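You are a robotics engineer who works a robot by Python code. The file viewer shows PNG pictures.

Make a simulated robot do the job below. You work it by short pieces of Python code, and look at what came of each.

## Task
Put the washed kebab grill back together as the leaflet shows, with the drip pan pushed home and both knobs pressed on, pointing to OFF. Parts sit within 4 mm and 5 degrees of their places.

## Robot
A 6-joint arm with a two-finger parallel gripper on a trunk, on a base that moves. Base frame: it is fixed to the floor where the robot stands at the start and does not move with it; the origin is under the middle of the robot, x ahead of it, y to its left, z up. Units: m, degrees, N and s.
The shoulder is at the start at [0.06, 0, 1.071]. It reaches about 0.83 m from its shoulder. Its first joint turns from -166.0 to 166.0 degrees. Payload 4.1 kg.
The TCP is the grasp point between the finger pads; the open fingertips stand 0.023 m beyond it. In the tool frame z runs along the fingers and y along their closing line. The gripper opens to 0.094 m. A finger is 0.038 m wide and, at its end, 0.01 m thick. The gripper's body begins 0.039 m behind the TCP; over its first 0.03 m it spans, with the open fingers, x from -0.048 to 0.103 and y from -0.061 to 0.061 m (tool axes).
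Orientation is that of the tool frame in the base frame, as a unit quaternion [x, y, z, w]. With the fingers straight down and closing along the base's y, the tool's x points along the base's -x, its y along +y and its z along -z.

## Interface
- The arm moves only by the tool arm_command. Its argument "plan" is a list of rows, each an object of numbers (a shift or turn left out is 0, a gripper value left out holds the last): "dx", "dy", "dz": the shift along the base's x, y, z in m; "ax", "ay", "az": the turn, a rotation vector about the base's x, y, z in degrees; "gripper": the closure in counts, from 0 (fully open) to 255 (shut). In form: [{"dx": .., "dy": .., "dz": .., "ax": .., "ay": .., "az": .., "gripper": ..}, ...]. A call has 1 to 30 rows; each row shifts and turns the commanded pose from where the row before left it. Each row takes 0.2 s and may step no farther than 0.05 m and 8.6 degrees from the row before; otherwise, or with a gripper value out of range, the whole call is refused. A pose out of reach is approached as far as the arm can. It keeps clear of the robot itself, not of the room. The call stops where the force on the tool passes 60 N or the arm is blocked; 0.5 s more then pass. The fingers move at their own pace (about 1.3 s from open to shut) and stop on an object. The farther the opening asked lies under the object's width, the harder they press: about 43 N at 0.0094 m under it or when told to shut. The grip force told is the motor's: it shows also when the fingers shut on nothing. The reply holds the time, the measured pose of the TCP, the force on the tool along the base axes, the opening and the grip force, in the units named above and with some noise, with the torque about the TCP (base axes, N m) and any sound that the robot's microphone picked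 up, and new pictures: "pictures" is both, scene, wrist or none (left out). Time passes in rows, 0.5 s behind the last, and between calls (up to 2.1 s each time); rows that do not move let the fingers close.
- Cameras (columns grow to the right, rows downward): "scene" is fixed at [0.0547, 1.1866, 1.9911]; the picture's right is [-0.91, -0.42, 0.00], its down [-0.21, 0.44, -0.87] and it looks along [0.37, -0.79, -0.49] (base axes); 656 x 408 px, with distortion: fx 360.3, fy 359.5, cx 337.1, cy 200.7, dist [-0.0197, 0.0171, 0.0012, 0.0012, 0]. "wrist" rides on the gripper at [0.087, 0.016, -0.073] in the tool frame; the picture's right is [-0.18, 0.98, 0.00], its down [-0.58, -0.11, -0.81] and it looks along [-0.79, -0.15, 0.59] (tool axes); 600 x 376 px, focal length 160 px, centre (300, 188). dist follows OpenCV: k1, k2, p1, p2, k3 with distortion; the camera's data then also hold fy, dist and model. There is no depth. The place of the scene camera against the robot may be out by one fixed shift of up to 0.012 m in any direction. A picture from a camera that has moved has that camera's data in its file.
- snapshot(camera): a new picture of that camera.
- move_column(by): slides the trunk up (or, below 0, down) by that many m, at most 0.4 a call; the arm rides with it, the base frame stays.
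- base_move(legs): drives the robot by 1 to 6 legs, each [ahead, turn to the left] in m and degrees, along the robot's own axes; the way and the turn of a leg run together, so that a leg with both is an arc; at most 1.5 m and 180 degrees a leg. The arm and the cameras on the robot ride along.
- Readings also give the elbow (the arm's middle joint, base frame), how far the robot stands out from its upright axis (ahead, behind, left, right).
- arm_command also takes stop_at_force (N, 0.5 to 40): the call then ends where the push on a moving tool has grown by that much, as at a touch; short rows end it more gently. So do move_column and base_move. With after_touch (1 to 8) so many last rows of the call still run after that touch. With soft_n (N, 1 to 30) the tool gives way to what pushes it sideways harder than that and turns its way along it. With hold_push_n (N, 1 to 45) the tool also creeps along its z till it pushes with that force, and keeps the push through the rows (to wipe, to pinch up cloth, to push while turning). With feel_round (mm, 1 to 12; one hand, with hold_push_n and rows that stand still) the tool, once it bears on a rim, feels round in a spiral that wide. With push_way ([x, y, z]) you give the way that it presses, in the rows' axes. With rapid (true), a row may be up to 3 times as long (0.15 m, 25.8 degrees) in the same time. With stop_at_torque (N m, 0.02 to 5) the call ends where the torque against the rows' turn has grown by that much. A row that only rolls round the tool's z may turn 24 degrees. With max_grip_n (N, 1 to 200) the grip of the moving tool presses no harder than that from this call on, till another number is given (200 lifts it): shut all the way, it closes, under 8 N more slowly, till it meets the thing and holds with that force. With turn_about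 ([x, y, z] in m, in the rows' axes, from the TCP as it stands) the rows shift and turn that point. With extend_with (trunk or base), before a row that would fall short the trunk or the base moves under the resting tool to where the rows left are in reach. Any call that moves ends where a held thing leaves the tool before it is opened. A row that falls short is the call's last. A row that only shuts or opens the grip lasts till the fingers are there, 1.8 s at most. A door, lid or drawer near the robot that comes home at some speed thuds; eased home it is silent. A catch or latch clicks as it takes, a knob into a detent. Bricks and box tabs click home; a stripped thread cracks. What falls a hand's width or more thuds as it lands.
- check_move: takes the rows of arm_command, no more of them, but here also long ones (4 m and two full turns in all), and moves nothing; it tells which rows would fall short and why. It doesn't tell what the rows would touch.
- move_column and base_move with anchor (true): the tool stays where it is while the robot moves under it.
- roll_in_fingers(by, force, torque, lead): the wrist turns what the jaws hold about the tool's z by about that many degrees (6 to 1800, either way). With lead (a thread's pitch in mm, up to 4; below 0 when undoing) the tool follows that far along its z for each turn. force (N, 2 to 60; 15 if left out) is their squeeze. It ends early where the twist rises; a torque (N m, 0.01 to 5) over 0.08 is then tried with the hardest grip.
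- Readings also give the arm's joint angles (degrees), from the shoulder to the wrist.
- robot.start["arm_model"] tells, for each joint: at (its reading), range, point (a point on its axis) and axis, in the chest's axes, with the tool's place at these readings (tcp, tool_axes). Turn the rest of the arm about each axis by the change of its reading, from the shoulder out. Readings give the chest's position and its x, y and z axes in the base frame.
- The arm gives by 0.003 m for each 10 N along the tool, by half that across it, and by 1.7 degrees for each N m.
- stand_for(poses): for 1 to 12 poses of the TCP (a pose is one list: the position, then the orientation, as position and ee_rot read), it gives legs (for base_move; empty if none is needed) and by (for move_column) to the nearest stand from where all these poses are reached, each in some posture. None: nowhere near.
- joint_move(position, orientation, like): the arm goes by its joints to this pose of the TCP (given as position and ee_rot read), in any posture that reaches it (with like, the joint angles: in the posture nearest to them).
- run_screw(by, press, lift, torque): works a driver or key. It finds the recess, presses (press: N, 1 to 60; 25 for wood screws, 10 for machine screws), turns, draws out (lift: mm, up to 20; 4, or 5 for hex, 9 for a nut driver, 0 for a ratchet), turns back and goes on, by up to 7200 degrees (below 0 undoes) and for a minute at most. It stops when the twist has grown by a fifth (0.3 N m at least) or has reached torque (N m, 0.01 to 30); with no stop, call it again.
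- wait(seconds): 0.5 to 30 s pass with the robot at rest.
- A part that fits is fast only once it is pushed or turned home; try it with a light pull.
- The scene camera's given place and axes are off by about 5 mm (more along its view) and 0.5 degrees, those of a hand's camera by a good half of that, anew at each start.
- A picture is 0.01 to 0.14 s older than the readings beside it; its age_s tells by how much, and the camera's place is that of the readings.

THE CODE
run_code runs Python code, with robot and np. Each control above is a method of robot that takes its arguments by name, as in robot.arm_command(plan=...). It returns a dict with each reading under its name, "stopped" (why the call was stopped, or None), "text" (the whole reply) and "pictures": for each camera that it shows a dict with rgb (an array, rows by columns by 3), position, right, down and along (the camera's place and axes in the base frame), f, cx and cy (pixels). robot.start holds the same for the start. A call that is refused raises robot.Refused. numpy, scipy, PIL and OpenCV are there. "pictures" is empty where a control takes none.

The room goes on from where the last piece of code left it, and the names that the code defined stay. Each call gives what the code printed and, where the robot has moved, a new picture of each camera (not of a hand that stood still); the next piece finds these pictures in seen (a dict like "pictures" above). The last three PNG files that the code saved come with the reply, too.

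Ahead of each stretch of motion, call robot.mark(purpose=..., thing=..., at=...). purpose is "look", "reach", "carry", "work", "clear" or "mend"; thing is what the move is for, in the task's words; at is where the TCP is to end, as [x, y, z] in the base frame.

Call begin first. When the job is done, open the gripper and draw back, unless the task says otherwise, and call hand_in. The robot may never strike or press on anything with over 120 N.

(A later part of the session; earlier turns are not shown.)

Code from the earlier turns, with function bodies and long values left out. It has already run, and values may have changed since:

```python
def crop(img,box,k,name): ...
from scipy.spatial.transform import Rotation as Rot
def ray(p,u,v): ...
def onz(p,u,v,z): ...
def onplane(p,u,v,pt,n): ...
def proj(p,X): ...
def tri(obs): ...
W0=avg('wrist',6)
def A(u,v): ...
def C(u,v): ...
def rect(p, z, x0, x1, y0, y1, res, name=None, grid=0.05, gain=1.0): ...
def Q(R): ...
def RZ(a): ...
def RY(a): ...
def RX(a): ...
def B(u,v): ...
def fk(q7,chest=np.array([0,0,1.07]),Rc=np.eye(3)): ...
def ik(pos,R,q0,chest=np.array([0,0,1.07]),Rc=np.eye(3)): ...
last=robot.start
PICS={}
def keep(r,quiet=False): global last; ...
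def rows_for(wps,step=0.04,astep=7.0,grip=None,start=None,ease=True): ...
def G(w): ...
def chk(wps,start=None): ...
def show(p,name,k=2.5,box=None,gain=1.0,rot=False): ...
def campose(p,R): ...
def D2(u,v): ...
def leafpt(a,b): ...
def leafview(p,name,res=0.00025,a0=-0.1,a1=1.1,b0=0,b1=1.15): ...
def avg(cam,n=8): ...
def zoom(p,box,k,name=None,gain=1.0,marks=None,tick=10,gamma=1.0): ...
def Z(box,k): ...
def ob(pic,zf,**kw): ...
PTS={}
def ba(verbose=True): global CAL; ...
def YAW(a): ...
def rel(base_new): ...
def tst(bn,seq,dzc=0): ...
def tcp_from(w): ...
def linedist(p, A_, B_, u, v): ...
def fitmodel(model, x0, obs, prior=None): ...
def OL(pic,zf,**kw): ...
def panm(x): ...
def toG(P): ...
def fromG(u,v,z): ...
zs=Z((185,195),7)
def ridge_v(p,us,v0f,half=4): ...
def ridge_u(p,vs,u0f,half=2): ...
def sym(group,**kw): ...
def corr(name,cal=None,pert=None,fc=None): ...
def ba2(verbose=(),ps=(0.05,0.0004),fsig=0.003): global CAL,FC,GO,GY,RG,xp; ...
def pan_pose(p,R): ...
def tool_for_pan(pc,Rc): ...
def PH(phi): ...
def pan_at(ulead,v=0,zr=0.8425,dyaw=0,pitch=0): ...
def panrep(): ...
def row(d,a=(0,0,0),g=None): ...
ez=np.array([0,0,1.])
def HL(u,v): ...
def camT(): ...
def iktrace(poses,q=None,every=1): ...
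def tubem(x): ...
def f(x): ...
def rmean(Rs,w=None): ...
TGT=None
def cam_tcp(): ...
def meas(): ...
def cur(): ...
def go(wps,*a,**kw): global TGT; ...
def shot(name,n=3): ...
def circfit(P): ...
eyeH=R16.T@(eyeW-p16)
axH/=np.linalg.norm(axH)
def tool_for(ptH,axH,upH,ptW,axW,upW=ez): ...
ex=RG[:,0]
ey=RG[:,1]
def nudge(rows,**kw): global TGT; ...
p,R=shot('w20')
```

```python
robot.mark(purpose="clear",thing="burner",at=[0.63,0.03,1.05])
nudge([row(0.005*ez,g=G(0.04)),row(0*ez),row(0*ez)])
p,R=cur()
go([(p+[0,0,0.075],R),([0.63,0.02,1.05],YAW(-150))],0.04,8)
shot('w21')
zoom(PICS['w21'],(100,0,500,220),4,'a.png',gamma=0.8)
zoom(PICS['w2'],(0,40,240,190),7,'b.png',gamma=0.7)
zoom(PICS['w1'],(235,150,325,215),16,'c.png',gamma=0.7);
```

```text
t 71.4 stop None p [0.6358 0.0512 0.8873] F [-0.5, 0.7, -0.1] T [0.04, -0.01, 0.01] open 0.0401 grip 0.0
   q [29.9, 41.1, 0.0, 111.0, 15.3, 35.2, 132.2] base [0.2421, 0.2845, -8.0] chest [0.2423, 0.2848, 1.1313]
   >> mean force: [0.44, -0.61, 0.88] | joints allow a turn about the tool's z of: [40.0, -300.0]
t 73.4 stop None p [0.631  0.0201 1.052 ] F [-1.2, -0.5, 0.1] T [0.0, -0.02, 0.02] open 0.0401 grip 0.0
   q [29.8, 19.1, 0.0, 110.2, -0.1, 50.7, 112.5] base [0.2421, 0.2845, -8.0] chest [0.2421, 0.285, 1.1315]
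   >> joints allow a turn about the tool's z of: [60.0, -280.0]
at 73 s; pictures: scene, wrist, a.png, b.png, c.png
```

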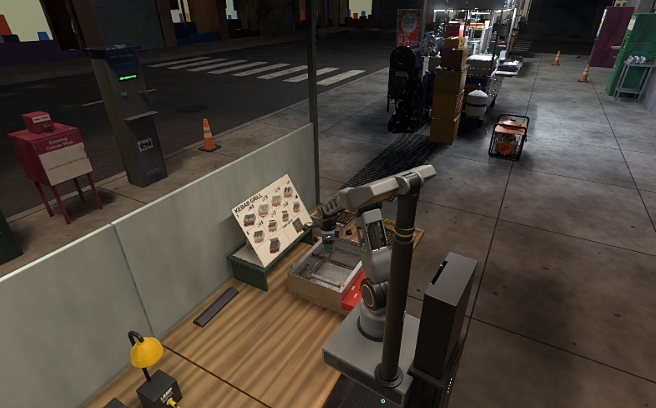

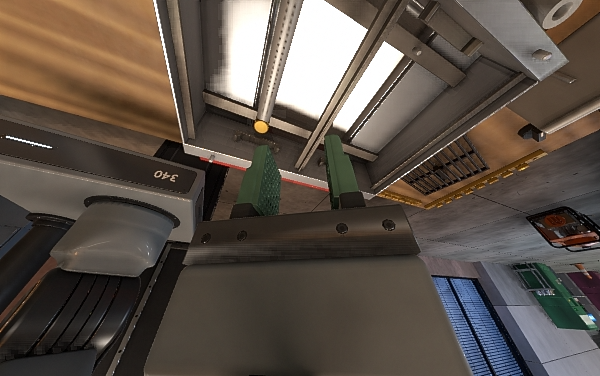

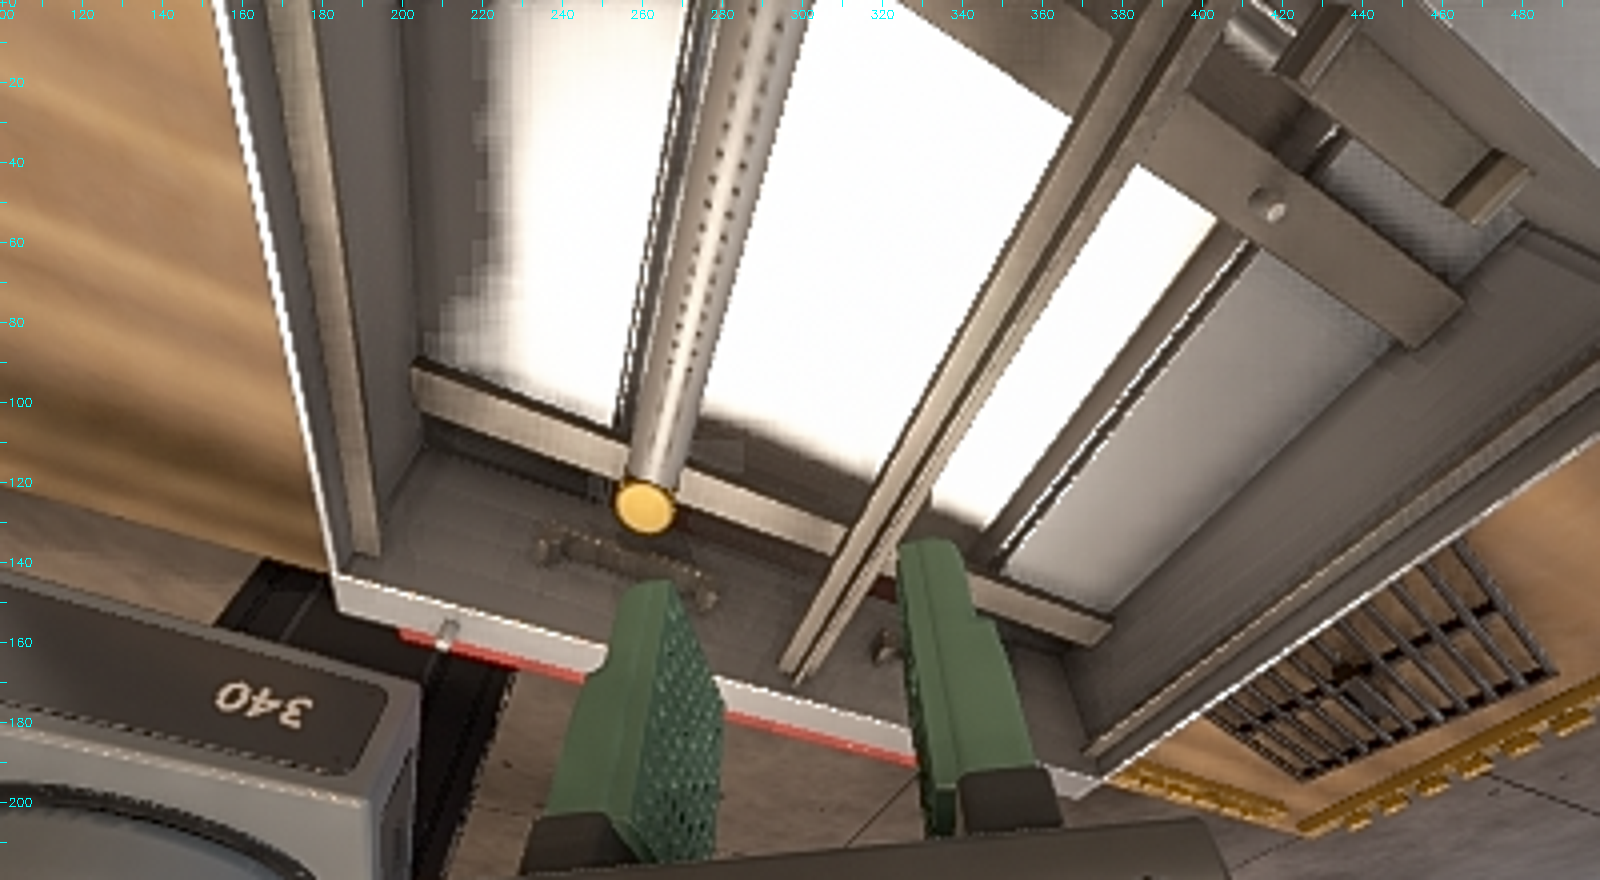

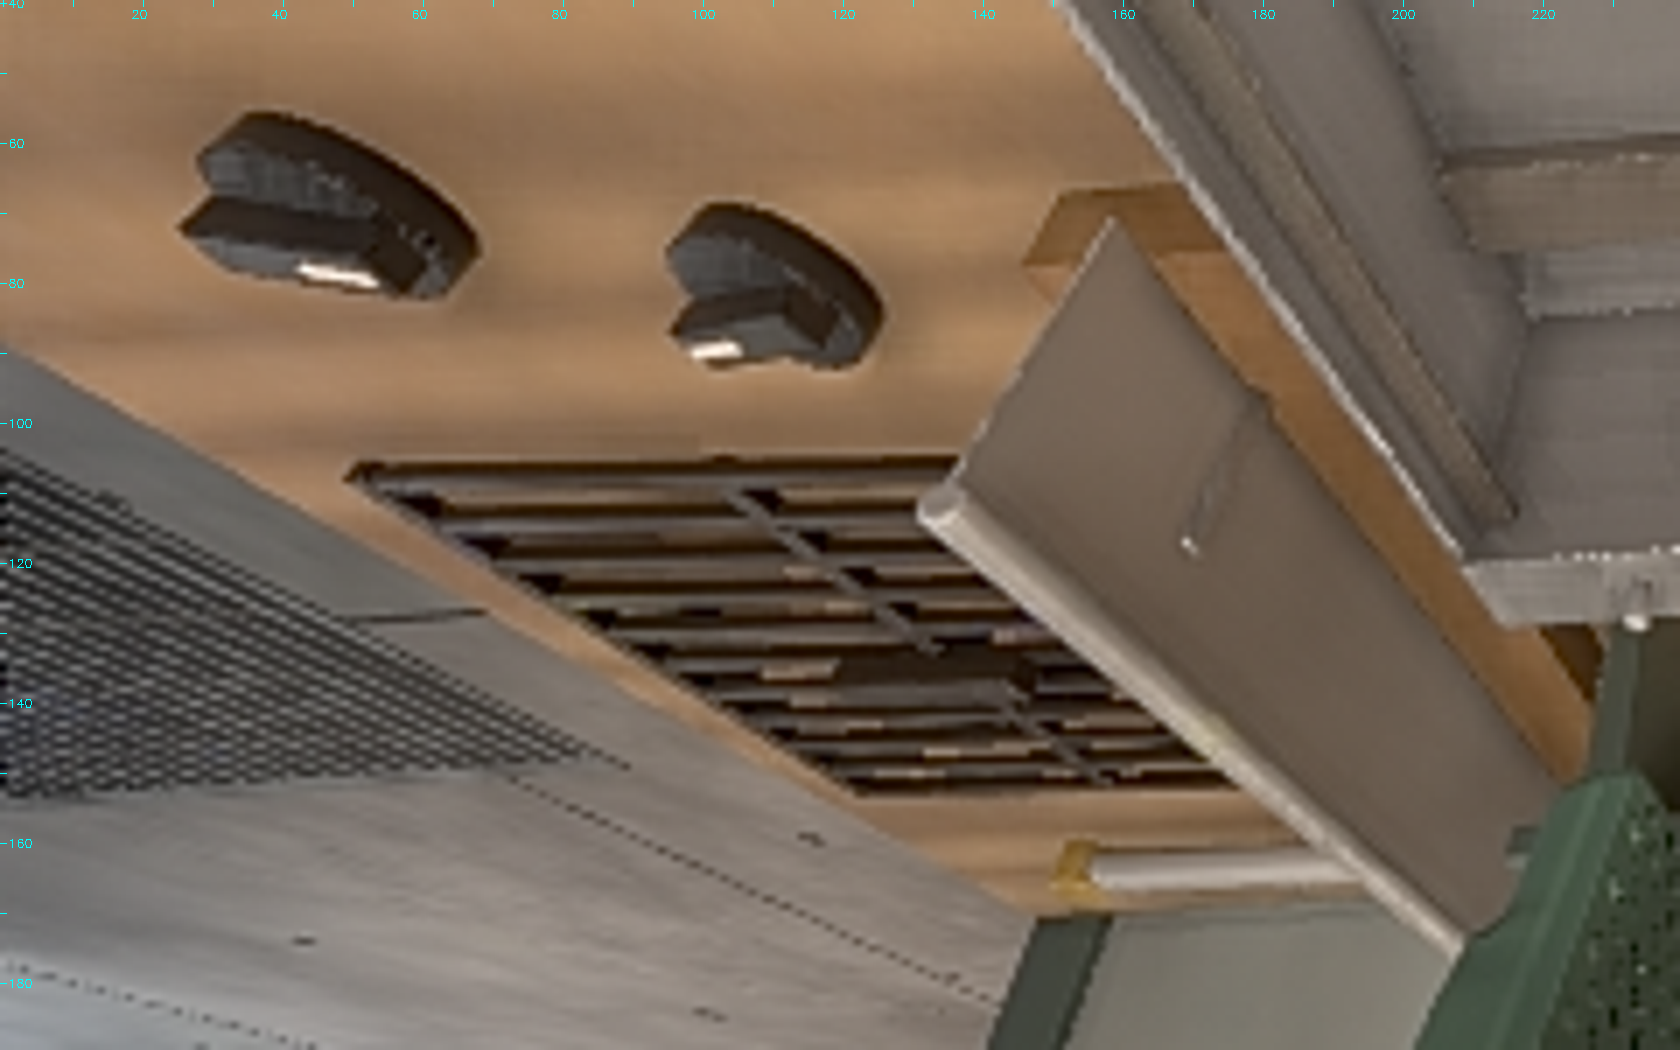

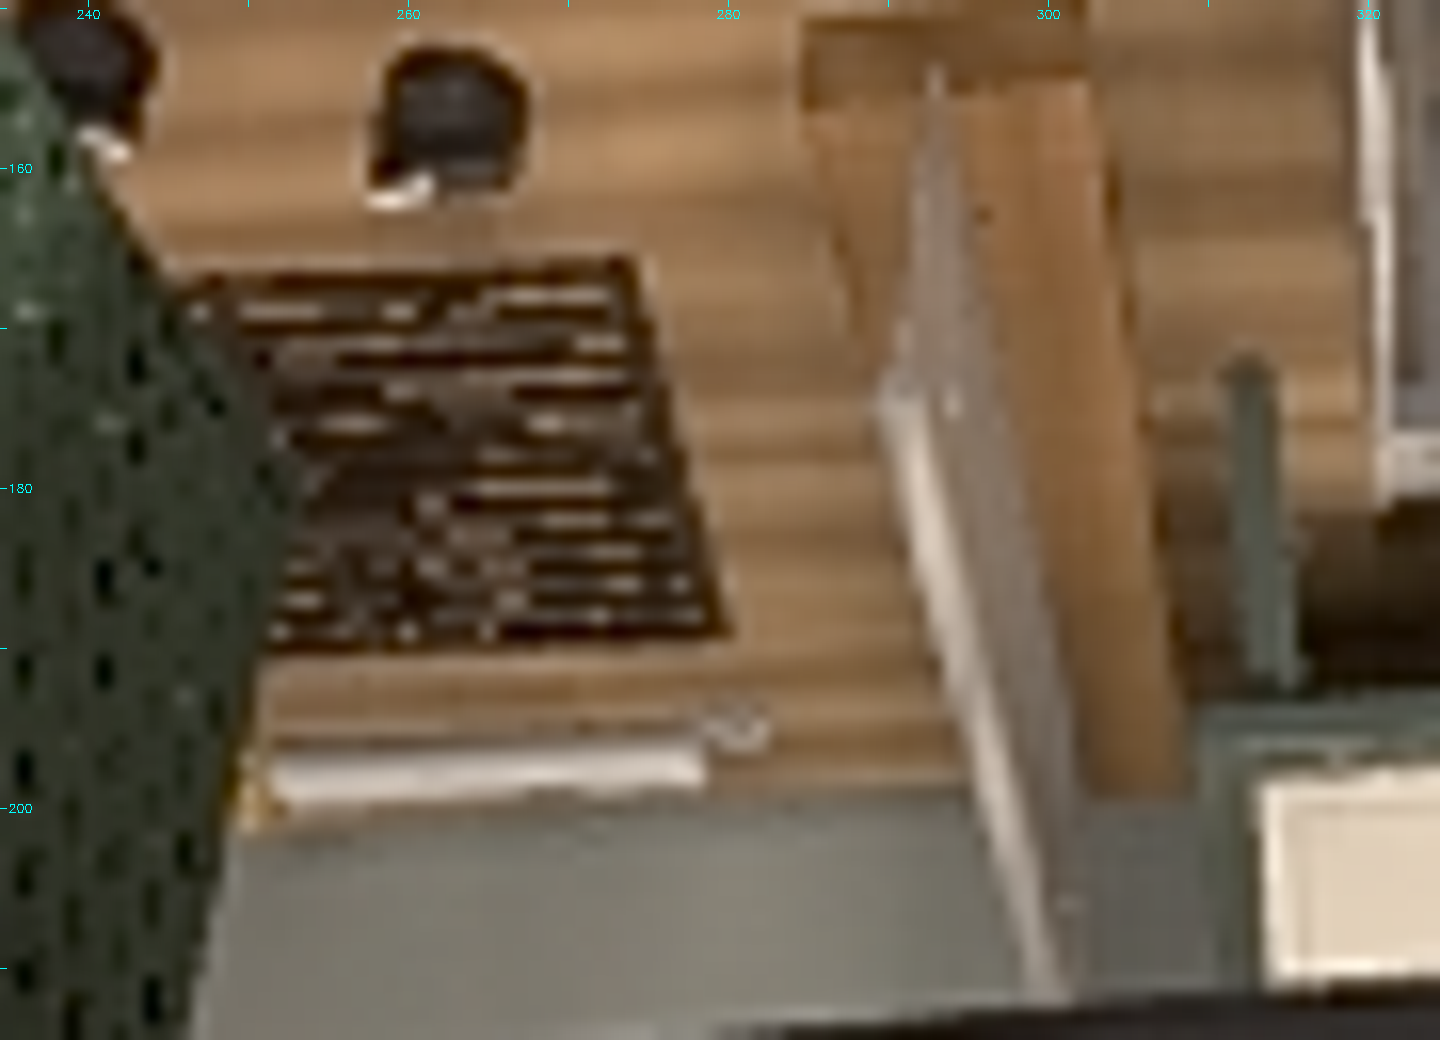

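```python
z21=Z((100,0),4); zw2=Z((0,40),7); zw1=Z((235,150),16)
print('cap1 top',toG(onplane(corr('w21'),*z21(646,509),fromG(-0.085,0,0),ex)), toG(onz(corr('w21'),*z21(646,509),0.8823)))
ob('w21',z21,bpegR=(1276,210),pegFL=(443,645),topFL=(339,611),inFL=(334,574),topFR=(1080,799))
print('cap2',onz(corr('w2'),*zw2(1070,888),0.824),onz(corr('S0'),*zs(960,91),0.824),tri([(corr('w2'),*zw2(1070,888)),(corr('S0'),*zs(960,91))]))
print('eye2',onz(corr('w1'),*zw1(738,728),0.8037))
print('wall foot',onz(corr('w1'),*zw1(600,803),0.80),onz(corr('w2'),*zw2(1250,910),0.80),'post',onz(corr('w2'),*zw2(1035,917),0.80),onz(corr('w2'),*zw2(1113,917),0.80))
print('guard top near',tri([(corr('w2'),*zw2(938,505)),(corr('w1'),*zw1(900,395)),(corr('S0'),*zs(1112,212))]))
print('guard top far',[onz(corr('w2'),*zw2(1455,950),z) for z in (0.92,0.93)])
print('grate2',[onz(corr('w2'),*zw2(*q),0.806) for q in [(347,475),(855,795)]],[onz(corr('w1'),*zw1(*q),0.806) for q in [(637,262),(735,637)]])
print('knobs',onz(corr('w2'),*zw2(715,350),0.825),onz(corr('w2'),*zw2(338,273),0.825))
zoom(W0,(190,50,270,125),12,'a.png',gamma=0.5)
print([onz(corr('S0'),*zs(*q),0) for q in [(1478,918),(1512,920)]])
```

```text
cap1 top [-0.085   0.0815  0.8838] [-0.0861  0.0814  0.8823]
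cap2 [ 0.9893 -0.6116  0.824 ] [ 0.9798 -0.5992  0.824 ] (array([ 0.9715, -0.5861,  0.8359]), array([0.0027, 0.0027]))
eye2 [ 1.0093 -0.4449  0.8037]
wall foot [ 1.0525 -0.5091  0.8   ] [ 1.0583 -0.5793  0.8   ] post [ 1.0445 -0.6979  0.8   ] [ 1.0519 -0.6574  0.8   ]
guard top near (array([ 0.7026, -0.3127,  0.9356]), array([0.0019, 0.0003, 0.0016]))
guard top far [array([ 0.9281, -0.3456,  0.92  ]), array([ 0.9119, -0.3329,  0.93  ])]
grate2 [array([ 0.7563, -0.6367,  0.806 ]), array([ 0.9267, -0.6629,  0.806 ])] [array([ 0.781 , -0.4076,  0.806 ]), array([ 0.9541, -0.43  ,  0.806 ])]
knobs [ 0.7258 -0.4513  0.825 ] [ 0.6953 -0.52    0.825 ]
[array([ 0.4163, -0.6046, -0.    ]), array([ 0.3847, -0.6166,  0.    ])]
at 73 s; pictures: a.png
```

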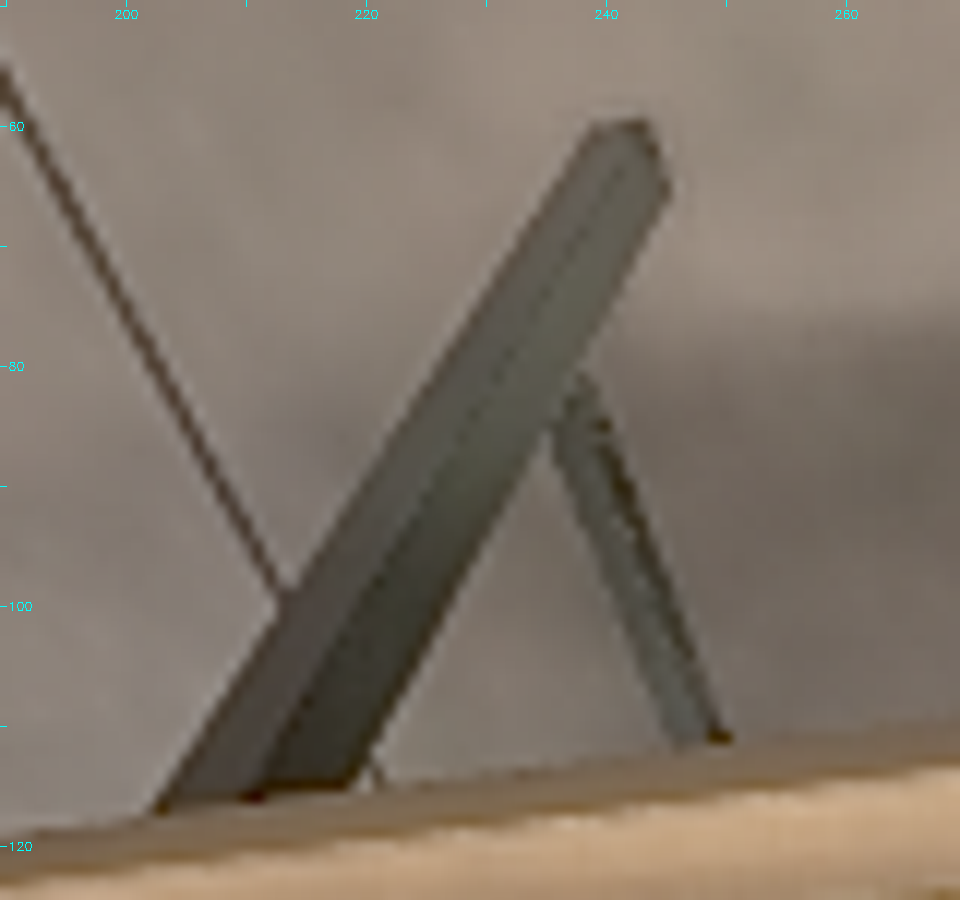

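```python
b=last['robot x, y, heading']
def toB(P,b=None):
    b=b or last['robot x, y, heading']; return RZ(-b[2])@(np.array(P)-[b[0],b[1],0])
for z in (0.955,0.96,0.965): print(z,[toB(onz(corr('w21'),*z21(*q),z)).round(3) for q in [(5,728),(365,802)]])
print('bottom',[toB(onplane(corr('w21'),*z21(*q),np.r_[b[:2],0]+RZ(b[2])@[0.178,0,0],RZ(b[2])[:,0])).round(3) for q in [(5,570),(420,685)]])
robot.mark(purpose="reach",thing="burner",at=[0.995,-0.527,0.83])
keep(robot.move_column(by=0.028))
keep(robot.base_move(legs=[[-0.09,-25],[0,-63],[0.67,0]]))
```

```text
0.955 [array([0.162, 0.031, 0.955]), array([ 0.163, -0.101,  0.955])]
0.96 [array([0.172, 0.025, 0.96 ]), array([ 0.173, -0.103,  0.96 ])]
0.965 [array([0.182, 0.019, 0.965]), array([ 0.183, -0.104,  0.965])]
bottom [array([0.178, 0.061, 0.888]), array([ 0.178, -0.104,  0.888])]
t 74.3 stop None p [0.6317 0.0188 1.0793] F [-1.0, 0.1, -0.9] T [0.04, -0.01, -0.01] open 0.0401 grip 0.0
   q [29.8, 19.1, 0.0, 110.2, -0.1, 50.8, 112.4] base [0.2421, 0.2845, -8.0] chest [0.2417, 0.2853, 1.1572]
t 82.2 stop None p [-0.1831 -0.7464  1.0783] F [0.5, -1.0, 0.7] T [-0.01, -0.02, -0.01] open 0.0401 grip 0.1
   q [29.8, 19.0, 0.0, 110.2, -0.1, 50.8, 112.4] base [0.0775, -0.3516, -97.1] chest [0.0769, -0.3513, 1.1569]
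at 82 s; pictures: scene, wrist
```

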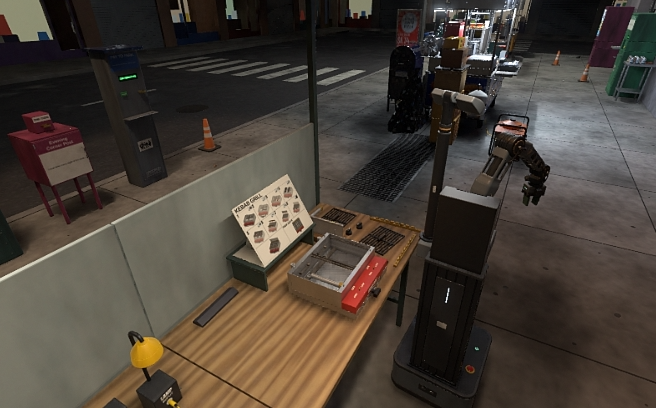

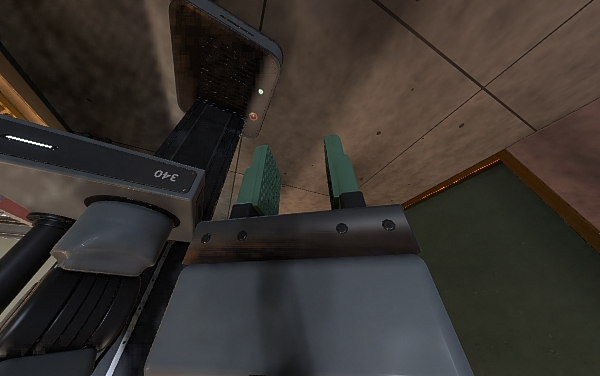

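```python
def clear(b):
    legs=[(0.385,-0.612),(0.416,-0.612),(0.385,-0.645),(0.46,0.578),(0.49,0.577),(0.46,0.607)]
    dl=[]
    for l in legs:
        q=np.abs(toB([l[0],l[1],0],b)[:2])-[0.195,0.2]; dl.append(np.linalg.norm(np.maximum(q,0))+min(q.max(),0)-0.07)
    box=[fromG(-0.1375,v,0) for v in np.linspace(-.18,.18,37)]+[fromG(u,s*.18,0) for u in np.linspace(-.1375,.1375,28) for s in (1,-1)]
    red=[fromG(-0.2045,v,0) for v in np.linspace(-.18,.18,37)]+[fromG(u,s*.18,0) for u in np.linspace(-.2045,-.1375,8) for s in (1,-1)]
    def dp(pts):
        out=[]
        for P in pts:
            q=np.abs(toB(P,b)[:2]-[0.024,0.044])-[0.154,0.148]; out.append(np.linalg.norm(np.maximum(q,0))+min(q.max(),0))
        return round(min(out),3)
    return dict(leg=round(min(dl),3),firebox=dp(box),panel=dp(red))
print(clear([0.305,-0.333,7]),clear([0.30,-0.33,4]))
keep(robot.base_move(legs=[[0,101.5],[0.15,0]]))
print(clear(last['robot x, y, heading']))
```

```text
{'leg': np.float64(0.017), 'firebox': np.float64(0.013), 'panel': np.float64(-0.053)} {'leg': np.float64(0.017), 'firebox': np.float64(0.012), 'panel': np.float64(-0.055)}
t 87.9 stop None p [ 0.6668 -0.5158  1.0782] F [-0.3, 0.5, -0.4] T [0.01, 0.0, 0.0] open 0.0401 grip 0.0
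   q [29.8, 19.0, 0.0, 110.2, -0.2, 50.9, 112.4] base [0.2285, -0.3405, 4.3] chest [0.2274, -0.341, 1.1578]
{'leg': np.float64(0.012), 'firebox': np.float64(0.084), 'panel': np.float64(0.018)}
at 88 s; pictures: scene, wrist
```

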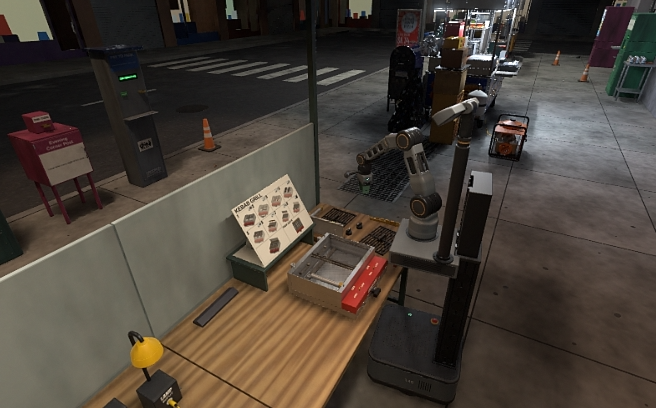

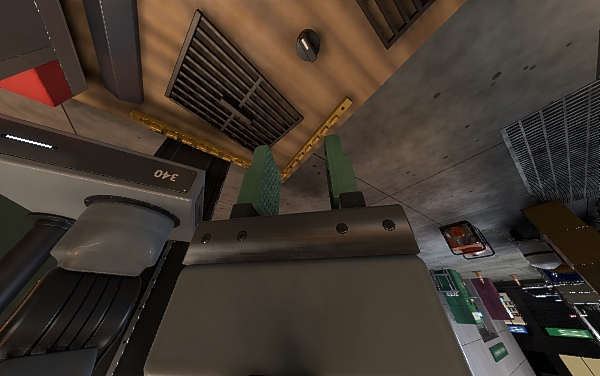

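```python
shot('w22')
keep(robot.base_move(legs=[[0.073,4]]))
print(clear(last['robot x, y, heading']))
shot('w23')
def burner_grasp(eye,cap,tilt,off=0.0,depth=0.0172,cam_at_cap=True):
    a=np.array(cap)-np.array(eye); a[2]=0; a/=np.linalg.norm(a)
    c=(np.array(cap)+np.array(eye))/2+a*off; c[2]=0.8128
    x=a if cam_at_cap else -a
    R=np.c_[x,np.cross(-ez,x),-ez]
    R=Rot.from_rotvec(a*np.radians(tilt)).as_matrix()@R
    return c-R[:,2]*depth,R
for tilt in (8,11,14):
    pg,Rb=burner_grasp([1.005,-0.443,0],[0.99,-0.612,0],tilt,-0.005); print(tilt,pg,Rb[:,2])
    print(ik(pg,Rb,[15,70,0,30,0,60,-100],np.array(last['chest position']),np.array(last['chest axes']).T))
    wps=[([0.82,-0.52,1.04],YAW(-30)),(pg+[-0.05,0,0.12],Rb),(pg,Rb)]
    print(robot.check_move(plan=rows_for(wps,0.1,15)[0])['text'])
```

```text
t 89.3 stop None p [ 0.7506 -0.4768  1.0795] F [0.2, 0.2, 0.3] T [0.0, -0.03, -0.01] open 0.0401 grip 0.1
   q [29.8, 19.0, 0.0, 110.2, -0.1, 50.8, 112.4] base [0.3022, -0.3297, 8.1] chest [0.3023, -0.3322, 1.1568]
{'leg': np.float64(0.021), 'firebox': np.float64(0.017), 'panel': np.float64(-0.048)}
8 [ 0.9956 -0.5223  0.8298] [ 0.1386 -0.0123 -0.9903]
(array([  26.3165,   96.797 ,    0.    ,   12.7672,    1.9918,   61.9384, -103.6201]), np.float64(0.003973808103436829))
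would fall short: row 17 (row 17: the arm is stretched; short by 0.008 m and 0.0 degrees; the last pose is in reach with the trunk moved by -0.05 m; with extend_with the robot looks for a place from which the rows are in reach)
11 [ 0.9947 -0.5222  0.8297] [ 0.1901 -0.0169 -0.9816]
(array([  26.5212,   90.5116,    0.    ,   25.4044,    3.065 ,   53.4135, -104.627 ]), np.float64(1.596608744043928e-10))
every row is in reach
14 [ 0.9938 -0.5222  0.8295] [ 0.241  -0.0214 -0.9703]
(array([  26.7278,   85.6527,    0.    ,   35.5244,    4.4629,   45.2814, -106.0006]), np.float64(1.1718532272356238e-08))
every row is in reach
at 89 s; pictures: scene, wrist
```

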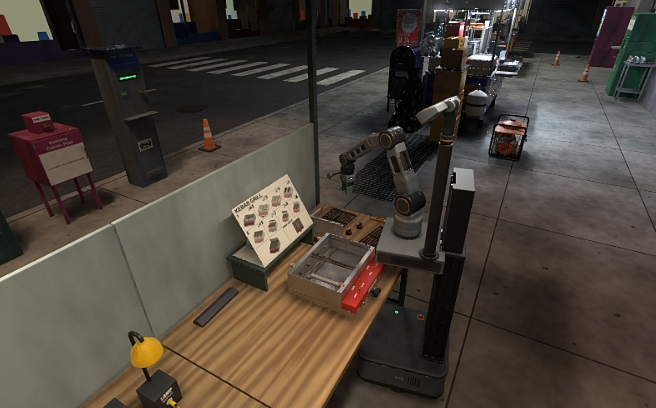

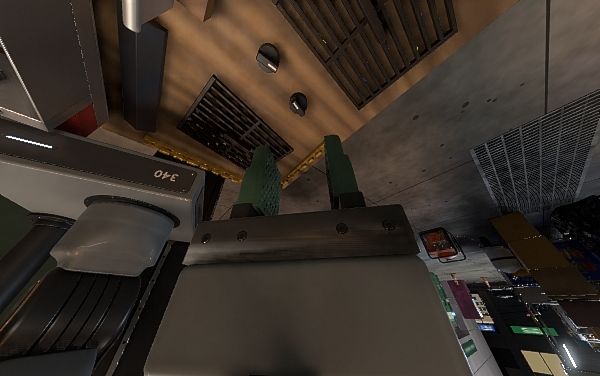

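```python
pg,Rb=burner_grasp([1.005,-0.443,0],[0.99,-0.612,0],12,-0.005)
go([([0.83,-0.52,1.04],YAW(-28)),(pg+[-0.022,-0.028,0.085],Rb)],0.04,8.3)
shot('w24')
zoom(PICS['w24'],(200,0,400,220),5,'a.png',gamma=0.8);
```

```text
t 95.4 stop None p [ 0.9741 -0.5497  0.9158] F [-0.4, 0.0, 0.3] T [-0.04, 0.0, 0.0] open 0.0401 grip 0.0
   q [29.7, 71.2, 0.0, 48.5, 4.4, 48.9, -108.6] base [0.302, -0.3297, 8.1] chest [0.3024, -0.3322, 1.1568]
   >> joints allow a turn about the tool's z of: [280.0, -60.0]
at 95 s; pictures: scene, wrist, a.png
```

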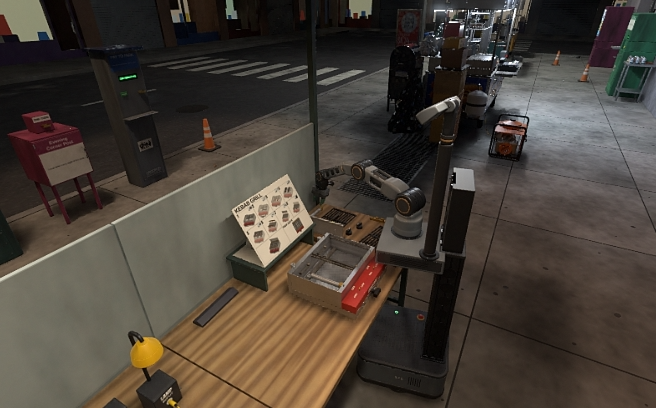

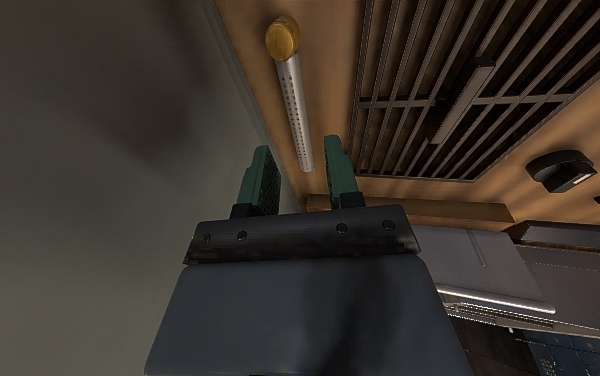

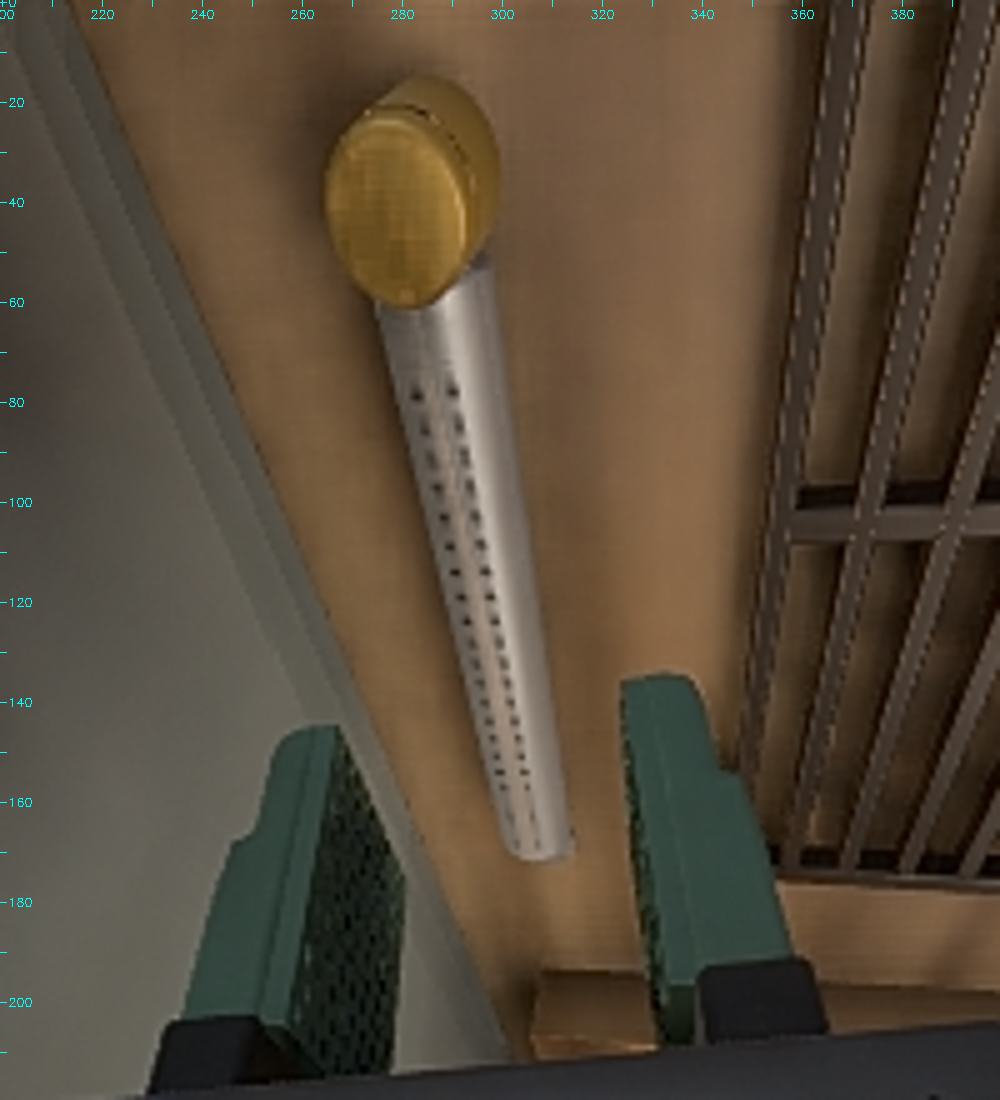

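```python
z24=Z((200,0),5); c=corr('w24')
capedge=[(326,195),(340,140),(375,118),(425,133),(460,190),(467,240),(445,290),(405,309),(360,285),(333,240)]
cc=circfit([onz(c,*z24(*q),0.8235) for q in capedge]); print(cc)
def axis_from_sil(c,L,Rr,zc):
    out=[]
    for a,b in zip(L,Rr):
        o,d1=ray(c,*a); _,d2=ray(c,*b); d=d1+d2; out.append(o+d*(zc-o[2])/d[2])
    return np.array(out)
ax=axis_from_sil(c,[z24(377,310),z24(440,580),z24(503,835)],[z24(498,285),z24(535,565),z24(571,825)],0.8128); print(ax)
holes=[(onz(c,*z24(*a),0.8225)+onz(c,*z24(*b),0.8225))/2 for a,b in [((416,395),(453,391)),((455,572),(485,567)),((501,773),(524,772))]]; print(holes)
print('wall foot',[onz(c,*z24(*q),0.80) for q in [(80,10),(300,545),(500,1035)]])
print('grate edge',[onz(c,*z24(*q),0.806) for q in [(832,10),(740,760)]])
```

```text
(array([ 0.9932, -0.6104]), np.float64(0.011486569030174651))
[[ 0.9937 -0.5968  0.8128]
 [ 0.9995 -0.5452  0.8128]
 [ 1.0082 -0.4592  0.8128]]
[array([ 0.9957, -0.5857,  0.8225]), array([ 0.9995, -0.5517,  0.8225]), array([ 1.0054, -0.4926,  0.8225])]
wall foot [array([ 1.0446, -0.643 ,  0.8   ]), array([ 1.0507, -0.5527,  0.8   ]), array([ 1.0686, -0.2981,  0.8   ])]
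grate edge [array([ 0.929 , -0.6145,  0.806 ]), array([ 0.946, -0.477,  0.806])]
at 95 s; pictures: none, as the robot has not moved
```

```python
cap2=np.array([0.9928,-0.6104,0.8235]); a2=np.array([0.1048,0.9945,0]); eye2=cap2+0.17*a2
pg,Rb=burner_grasp(eye2,cap2,12.5,0.002,0.0175); print(pg)
go([(pg+[-0.003,0,0.02],Rb)],0.025,grip=G(0.034))
go([(pg,Rb)],0.007,stop_at_force=4)
p,R=shot('w25'); print(p-pg,np.degrees(Rot.from_matrix(R@Rb.T).as_rotvec()))
zoom(PICS['w25'],(220,0,360,220),5,'a.png',gamma=0.8,marks=proj(corr('w25'),[cap2]));
```

```text
[ 0.9977 -0.5275  0.8299]
t 96.6 stop None p [ 0.9956 -0.5279  0.8483] F [0.8, -0.3, 0.2] T [-0.01, 0.0, 0.0] open 0.034 grip 0.0
   q [27.0, 85.5, 0.0, 32.2, 3.3, 50.2, -104.4] base [0.302, -0.3297, 8.2] chest [0.3026, -0.3321, 1.1568]
   >> joints allow a turn about the tool's z of: [270.0, -60.0]
t 98.0 stop None p [ 0.9959 -0.5273  0.8305] F [-0.4, -0.7, 0.3] T [0.02, -0.02, 0.01] open 0.034 grip 0.1
   q [26.9, 90.6, 0.0, 25.2, 3.2, 52.0, -104.2] base [0.302, -0.3297, 8.1] chest [0.3024, -0.3321, 1.1568]
   >> joints allow a turn about the tool's z of: [270.0, -60.0]
[-0.0007 -0.0001  0.0002] [-0.0826  0.0419  0.0218]
at 98 s; pictures: scene, wrist, a.png
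```

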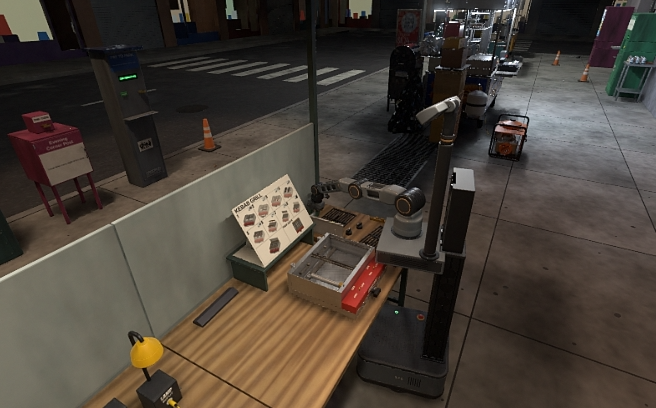

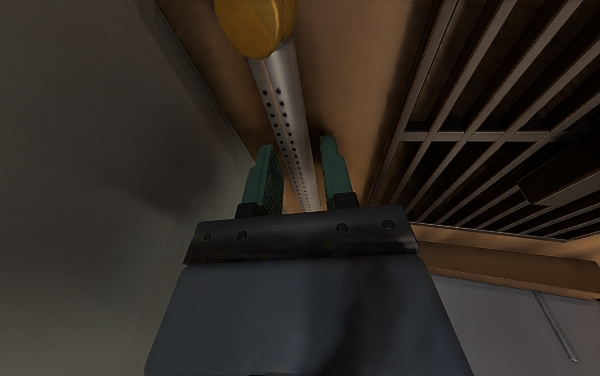

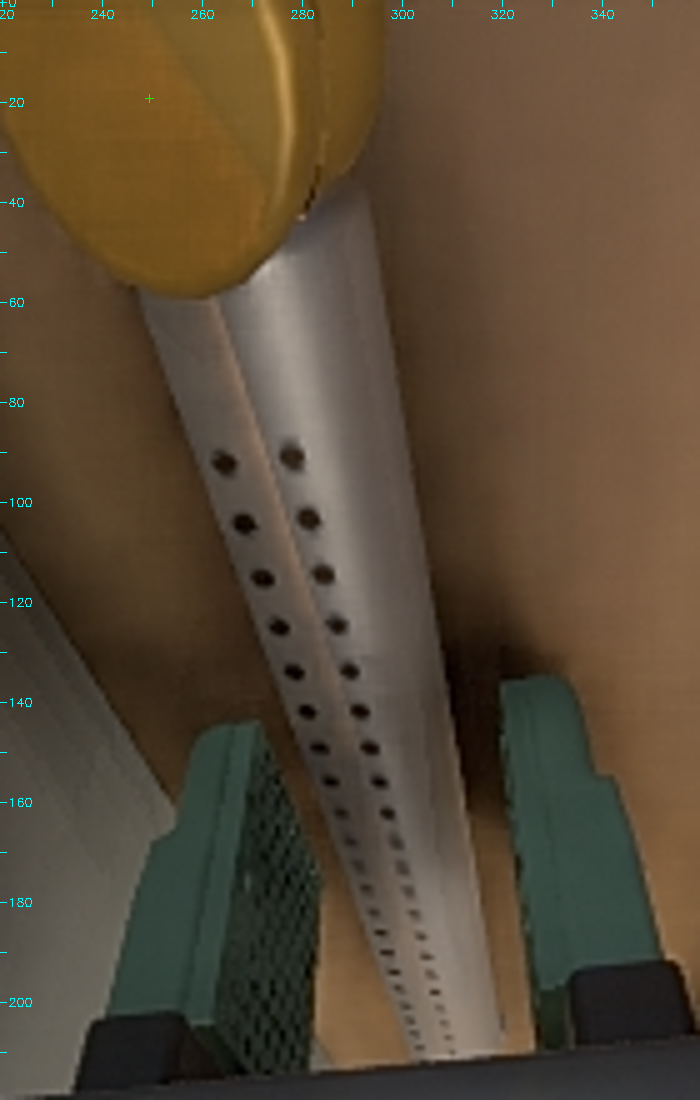

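```python
nudge([row([0,0,0],g=255)])
p26,R26=shot('w26'); c=corr('w26')
zoom(PICS['w26'],(200,0,360,220),5,'b.png',gamma=0.7)
capH=R26.T@(cap2-p26); upH=R26.T@ez; axH=np.array([-1.,0,0]); axH-=upH*(axH@upH); axH/=np.linalg.norm(axH); print(capH,upH)
robot.mark(purpose="carry",thing="burner",at=fromG(0,-0.077,0.888).tolist())
pp,Rpl=tool_for(capH,axH,upH,fromG(-0.085,-0.08,0.8823),ex); print(pp,toG(pp))
go([(p26+[-0.012,0,0.08],R26),([0.90,-0.50,1.01],RZ(-18)@R26),([0.73,-0.30,1.02],RZ(-60)@R26),(pp+[0,-0.03,0.10],Rpl)],0.04,8)
shot('w27')
zoom(PICS['w27'],(180,0,500,220),5,'a.png',gamma=0.8,marks=proj(corr('w27'),[fromG(0.085,-0.08,0.871),fromG(0.085,0.08,0.871),fromG(-0.085,0.08,0.8823),PTS['pegBR']]));
```

```text
t 98.8 stop None p [ 0.996  -0.5273  0.8303] F [0.0, 0.3, 0.2] T [0.03, -0.03, 0.01] open 0.021 grip 42.3
   q [26.9, 90.8, 0.0, 25.0, 3.2, 52.1, -104.2] base [0.302, -0.3297, 8.1] chest [0.3024, -0.3321, 1.1568]
   >> mean force: [0.49, -0.04, 0.01] | joints allow a turn about the tool's z of: [270.0, -60.0]
[ 0.0827 -0.0032  0.0077] [ 0.0022 -0.2156 -0.9765]
[ 0.622  -0.1033  0.8889] [-0.0023 -0.0752  0.8889]
t 103.1 stop None p [ 0.6226 -0.1311  0.9891] F [-0.8, 0.4, -1.7] T [0.03, -0.04, 0.0] open 0.0211 grip 43.1
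   q [-32.6, 21.4, 0.0, 128.2, -13.8, 39.9, 55.7] base [0.302, -0.3297, 8.1] chest [0.3025, -0.3321, 1.1568]
   >> joints allow a turn about the tool's z of: [110.0, -220.0]
at 103 s; pictures: scene, wrist, b.png, a.png
```

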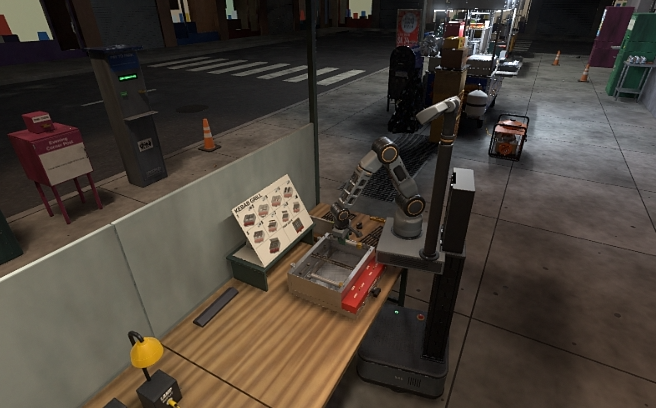

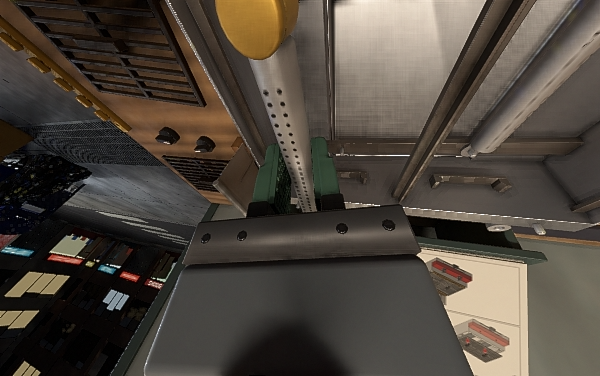

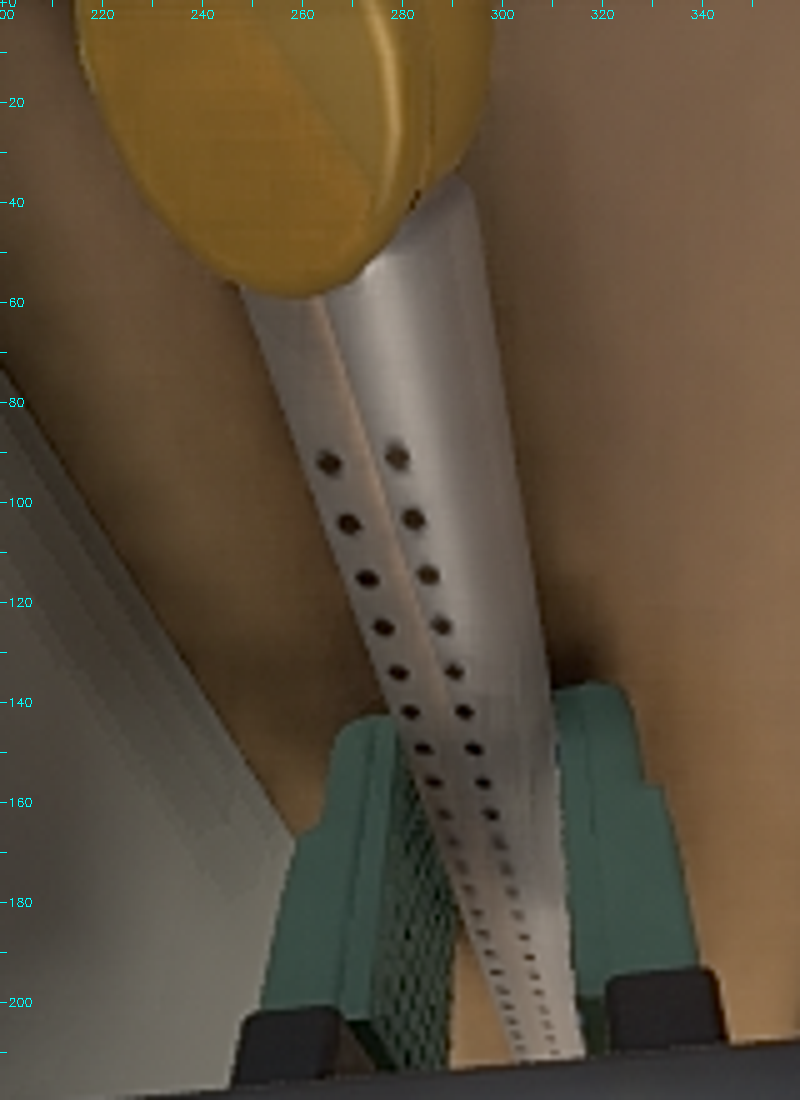

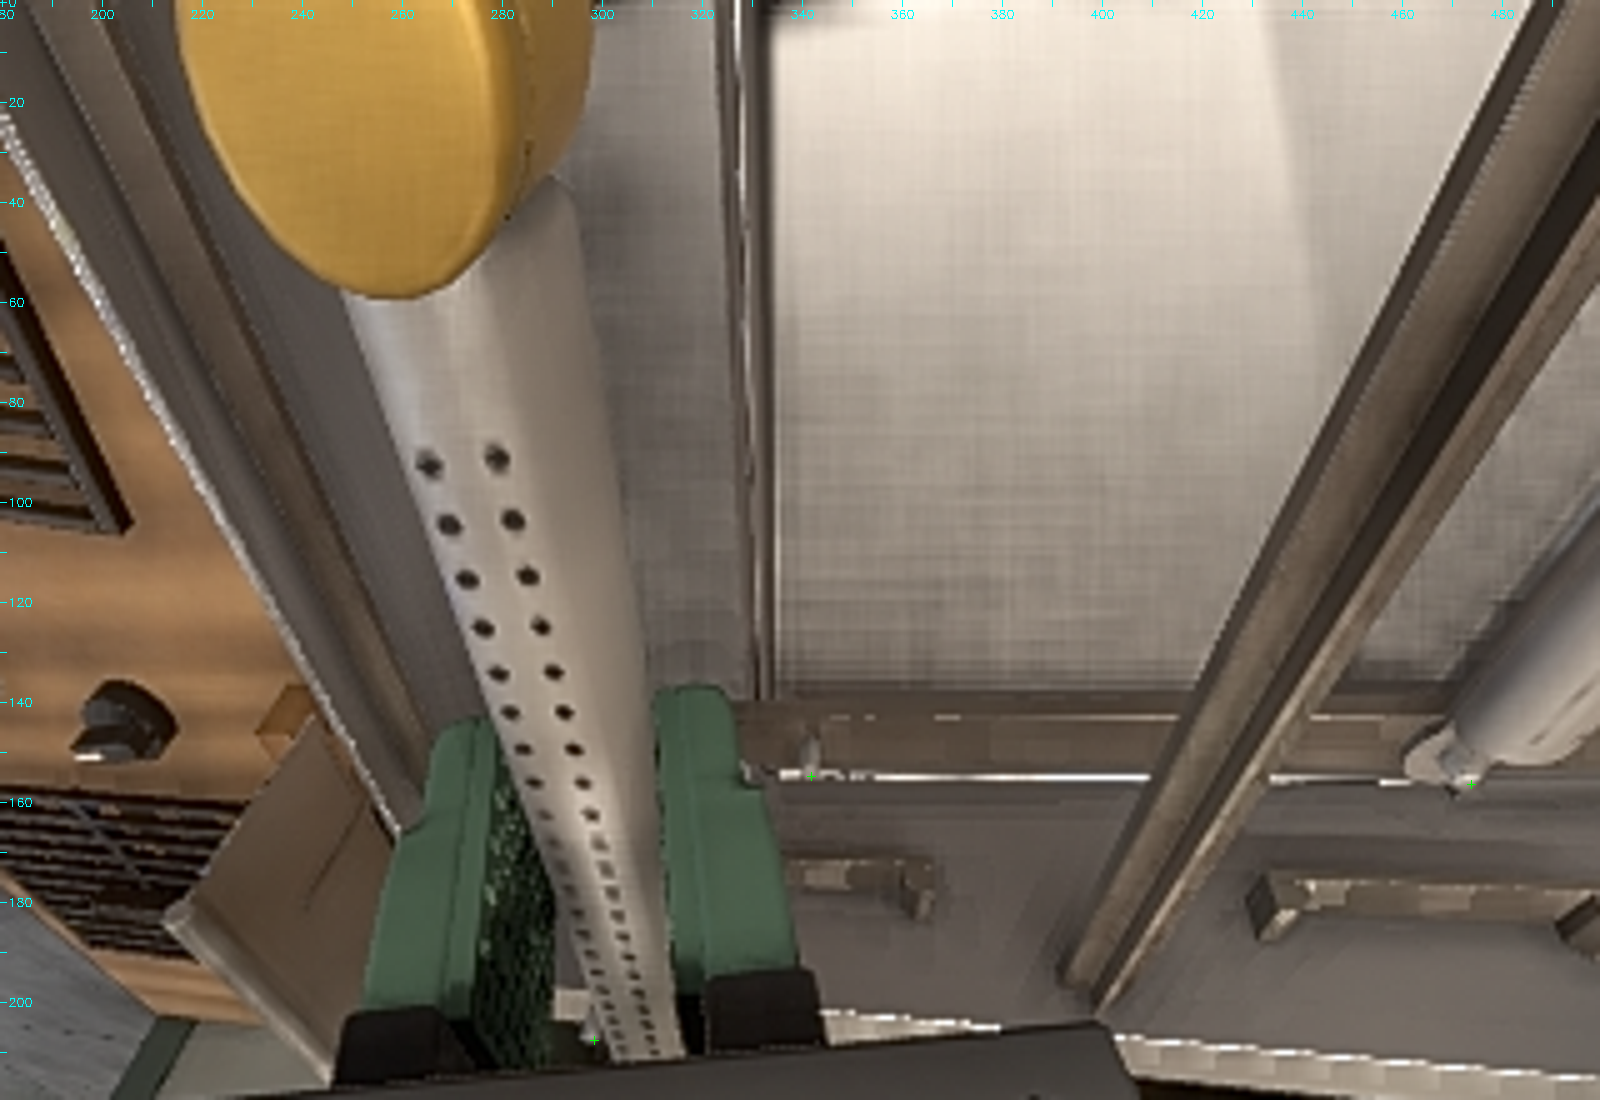

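```python
z26=Z((200,0),5); c=corr('w26')
cc=circfit([onz(c,*z26(*q),0.8232) for q in [(76,20),(85,85),(135,185),(205,265),(295,298),(360,275),(400,200),(408,120),(398,35)]]); print(cc)
capH=R26.T@(np.r_[cc[0],0.8235]-p26); print(capH)
holesH=[R26.T@((onz(c,*z26(*a),0.8225)+onz(c,*z26(*b),0.8225))/2-p26) for a,b in [((329,463),(397,456)),((410,712),(464,711)),((500,958),(535,958))]]; print(holesH)
pp,Rpl=tool_for(capH,axH,upH,fromG(-0.085,-0.08,0.8823),ex)
go([(pp+[0,-0.003,0.05],Rpl),(pp+[0,0,0.019],Rpl)],0.025)
p,R=shot('w28'); print(toG(p+R@capH),toG(p+R@(capH+0.17*axH)))
mk=[fromG(u,v,0.8585) for u in (-0.0757,0.0757,0.0943) for v in (-0.16,-0.12,-0.05,-0.02,0.04)]+[fromG(0.085,0.08,0.871)]
zoom(PICS['w28'],(100,0,550,240),4,'a.png',gamma=0.7,marks=proj(corr('w28'),mk));
```

```text
(array([ 0.9929, -0.6109]), np.float64(0.011757160409943321))
[ 0.0832 -0.0033  0.0077]
[array([ 0.0588, -0.0028,  0.0086]), array([ 0.0295, -0.003 ,  0.0085]), array([-0.0241, -0.0018,  0.0082])]
t 104.4 stop None p [ 0.6217 -0.1023  0.9058] F [-0.4, -0.3, -1.0] T [-0.01, -0.03, 0.01] open 0.0211 grip 42.8
   q [-36.0, 37.5, 0.0, 122.5, -16.6, 30.3, 62.7] base [0.302, -0.3297, 8.1] chest [0.3025, -0.332, 1.1568]
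   >> joints allow a turn about the tool's z of: [110.0, -230.0]
[-0.0852 -0.0798  0.9   ] [ 0.0848 -0.0797  0.9002]
at 104 s; pictures: scene, wrist, a.png
```

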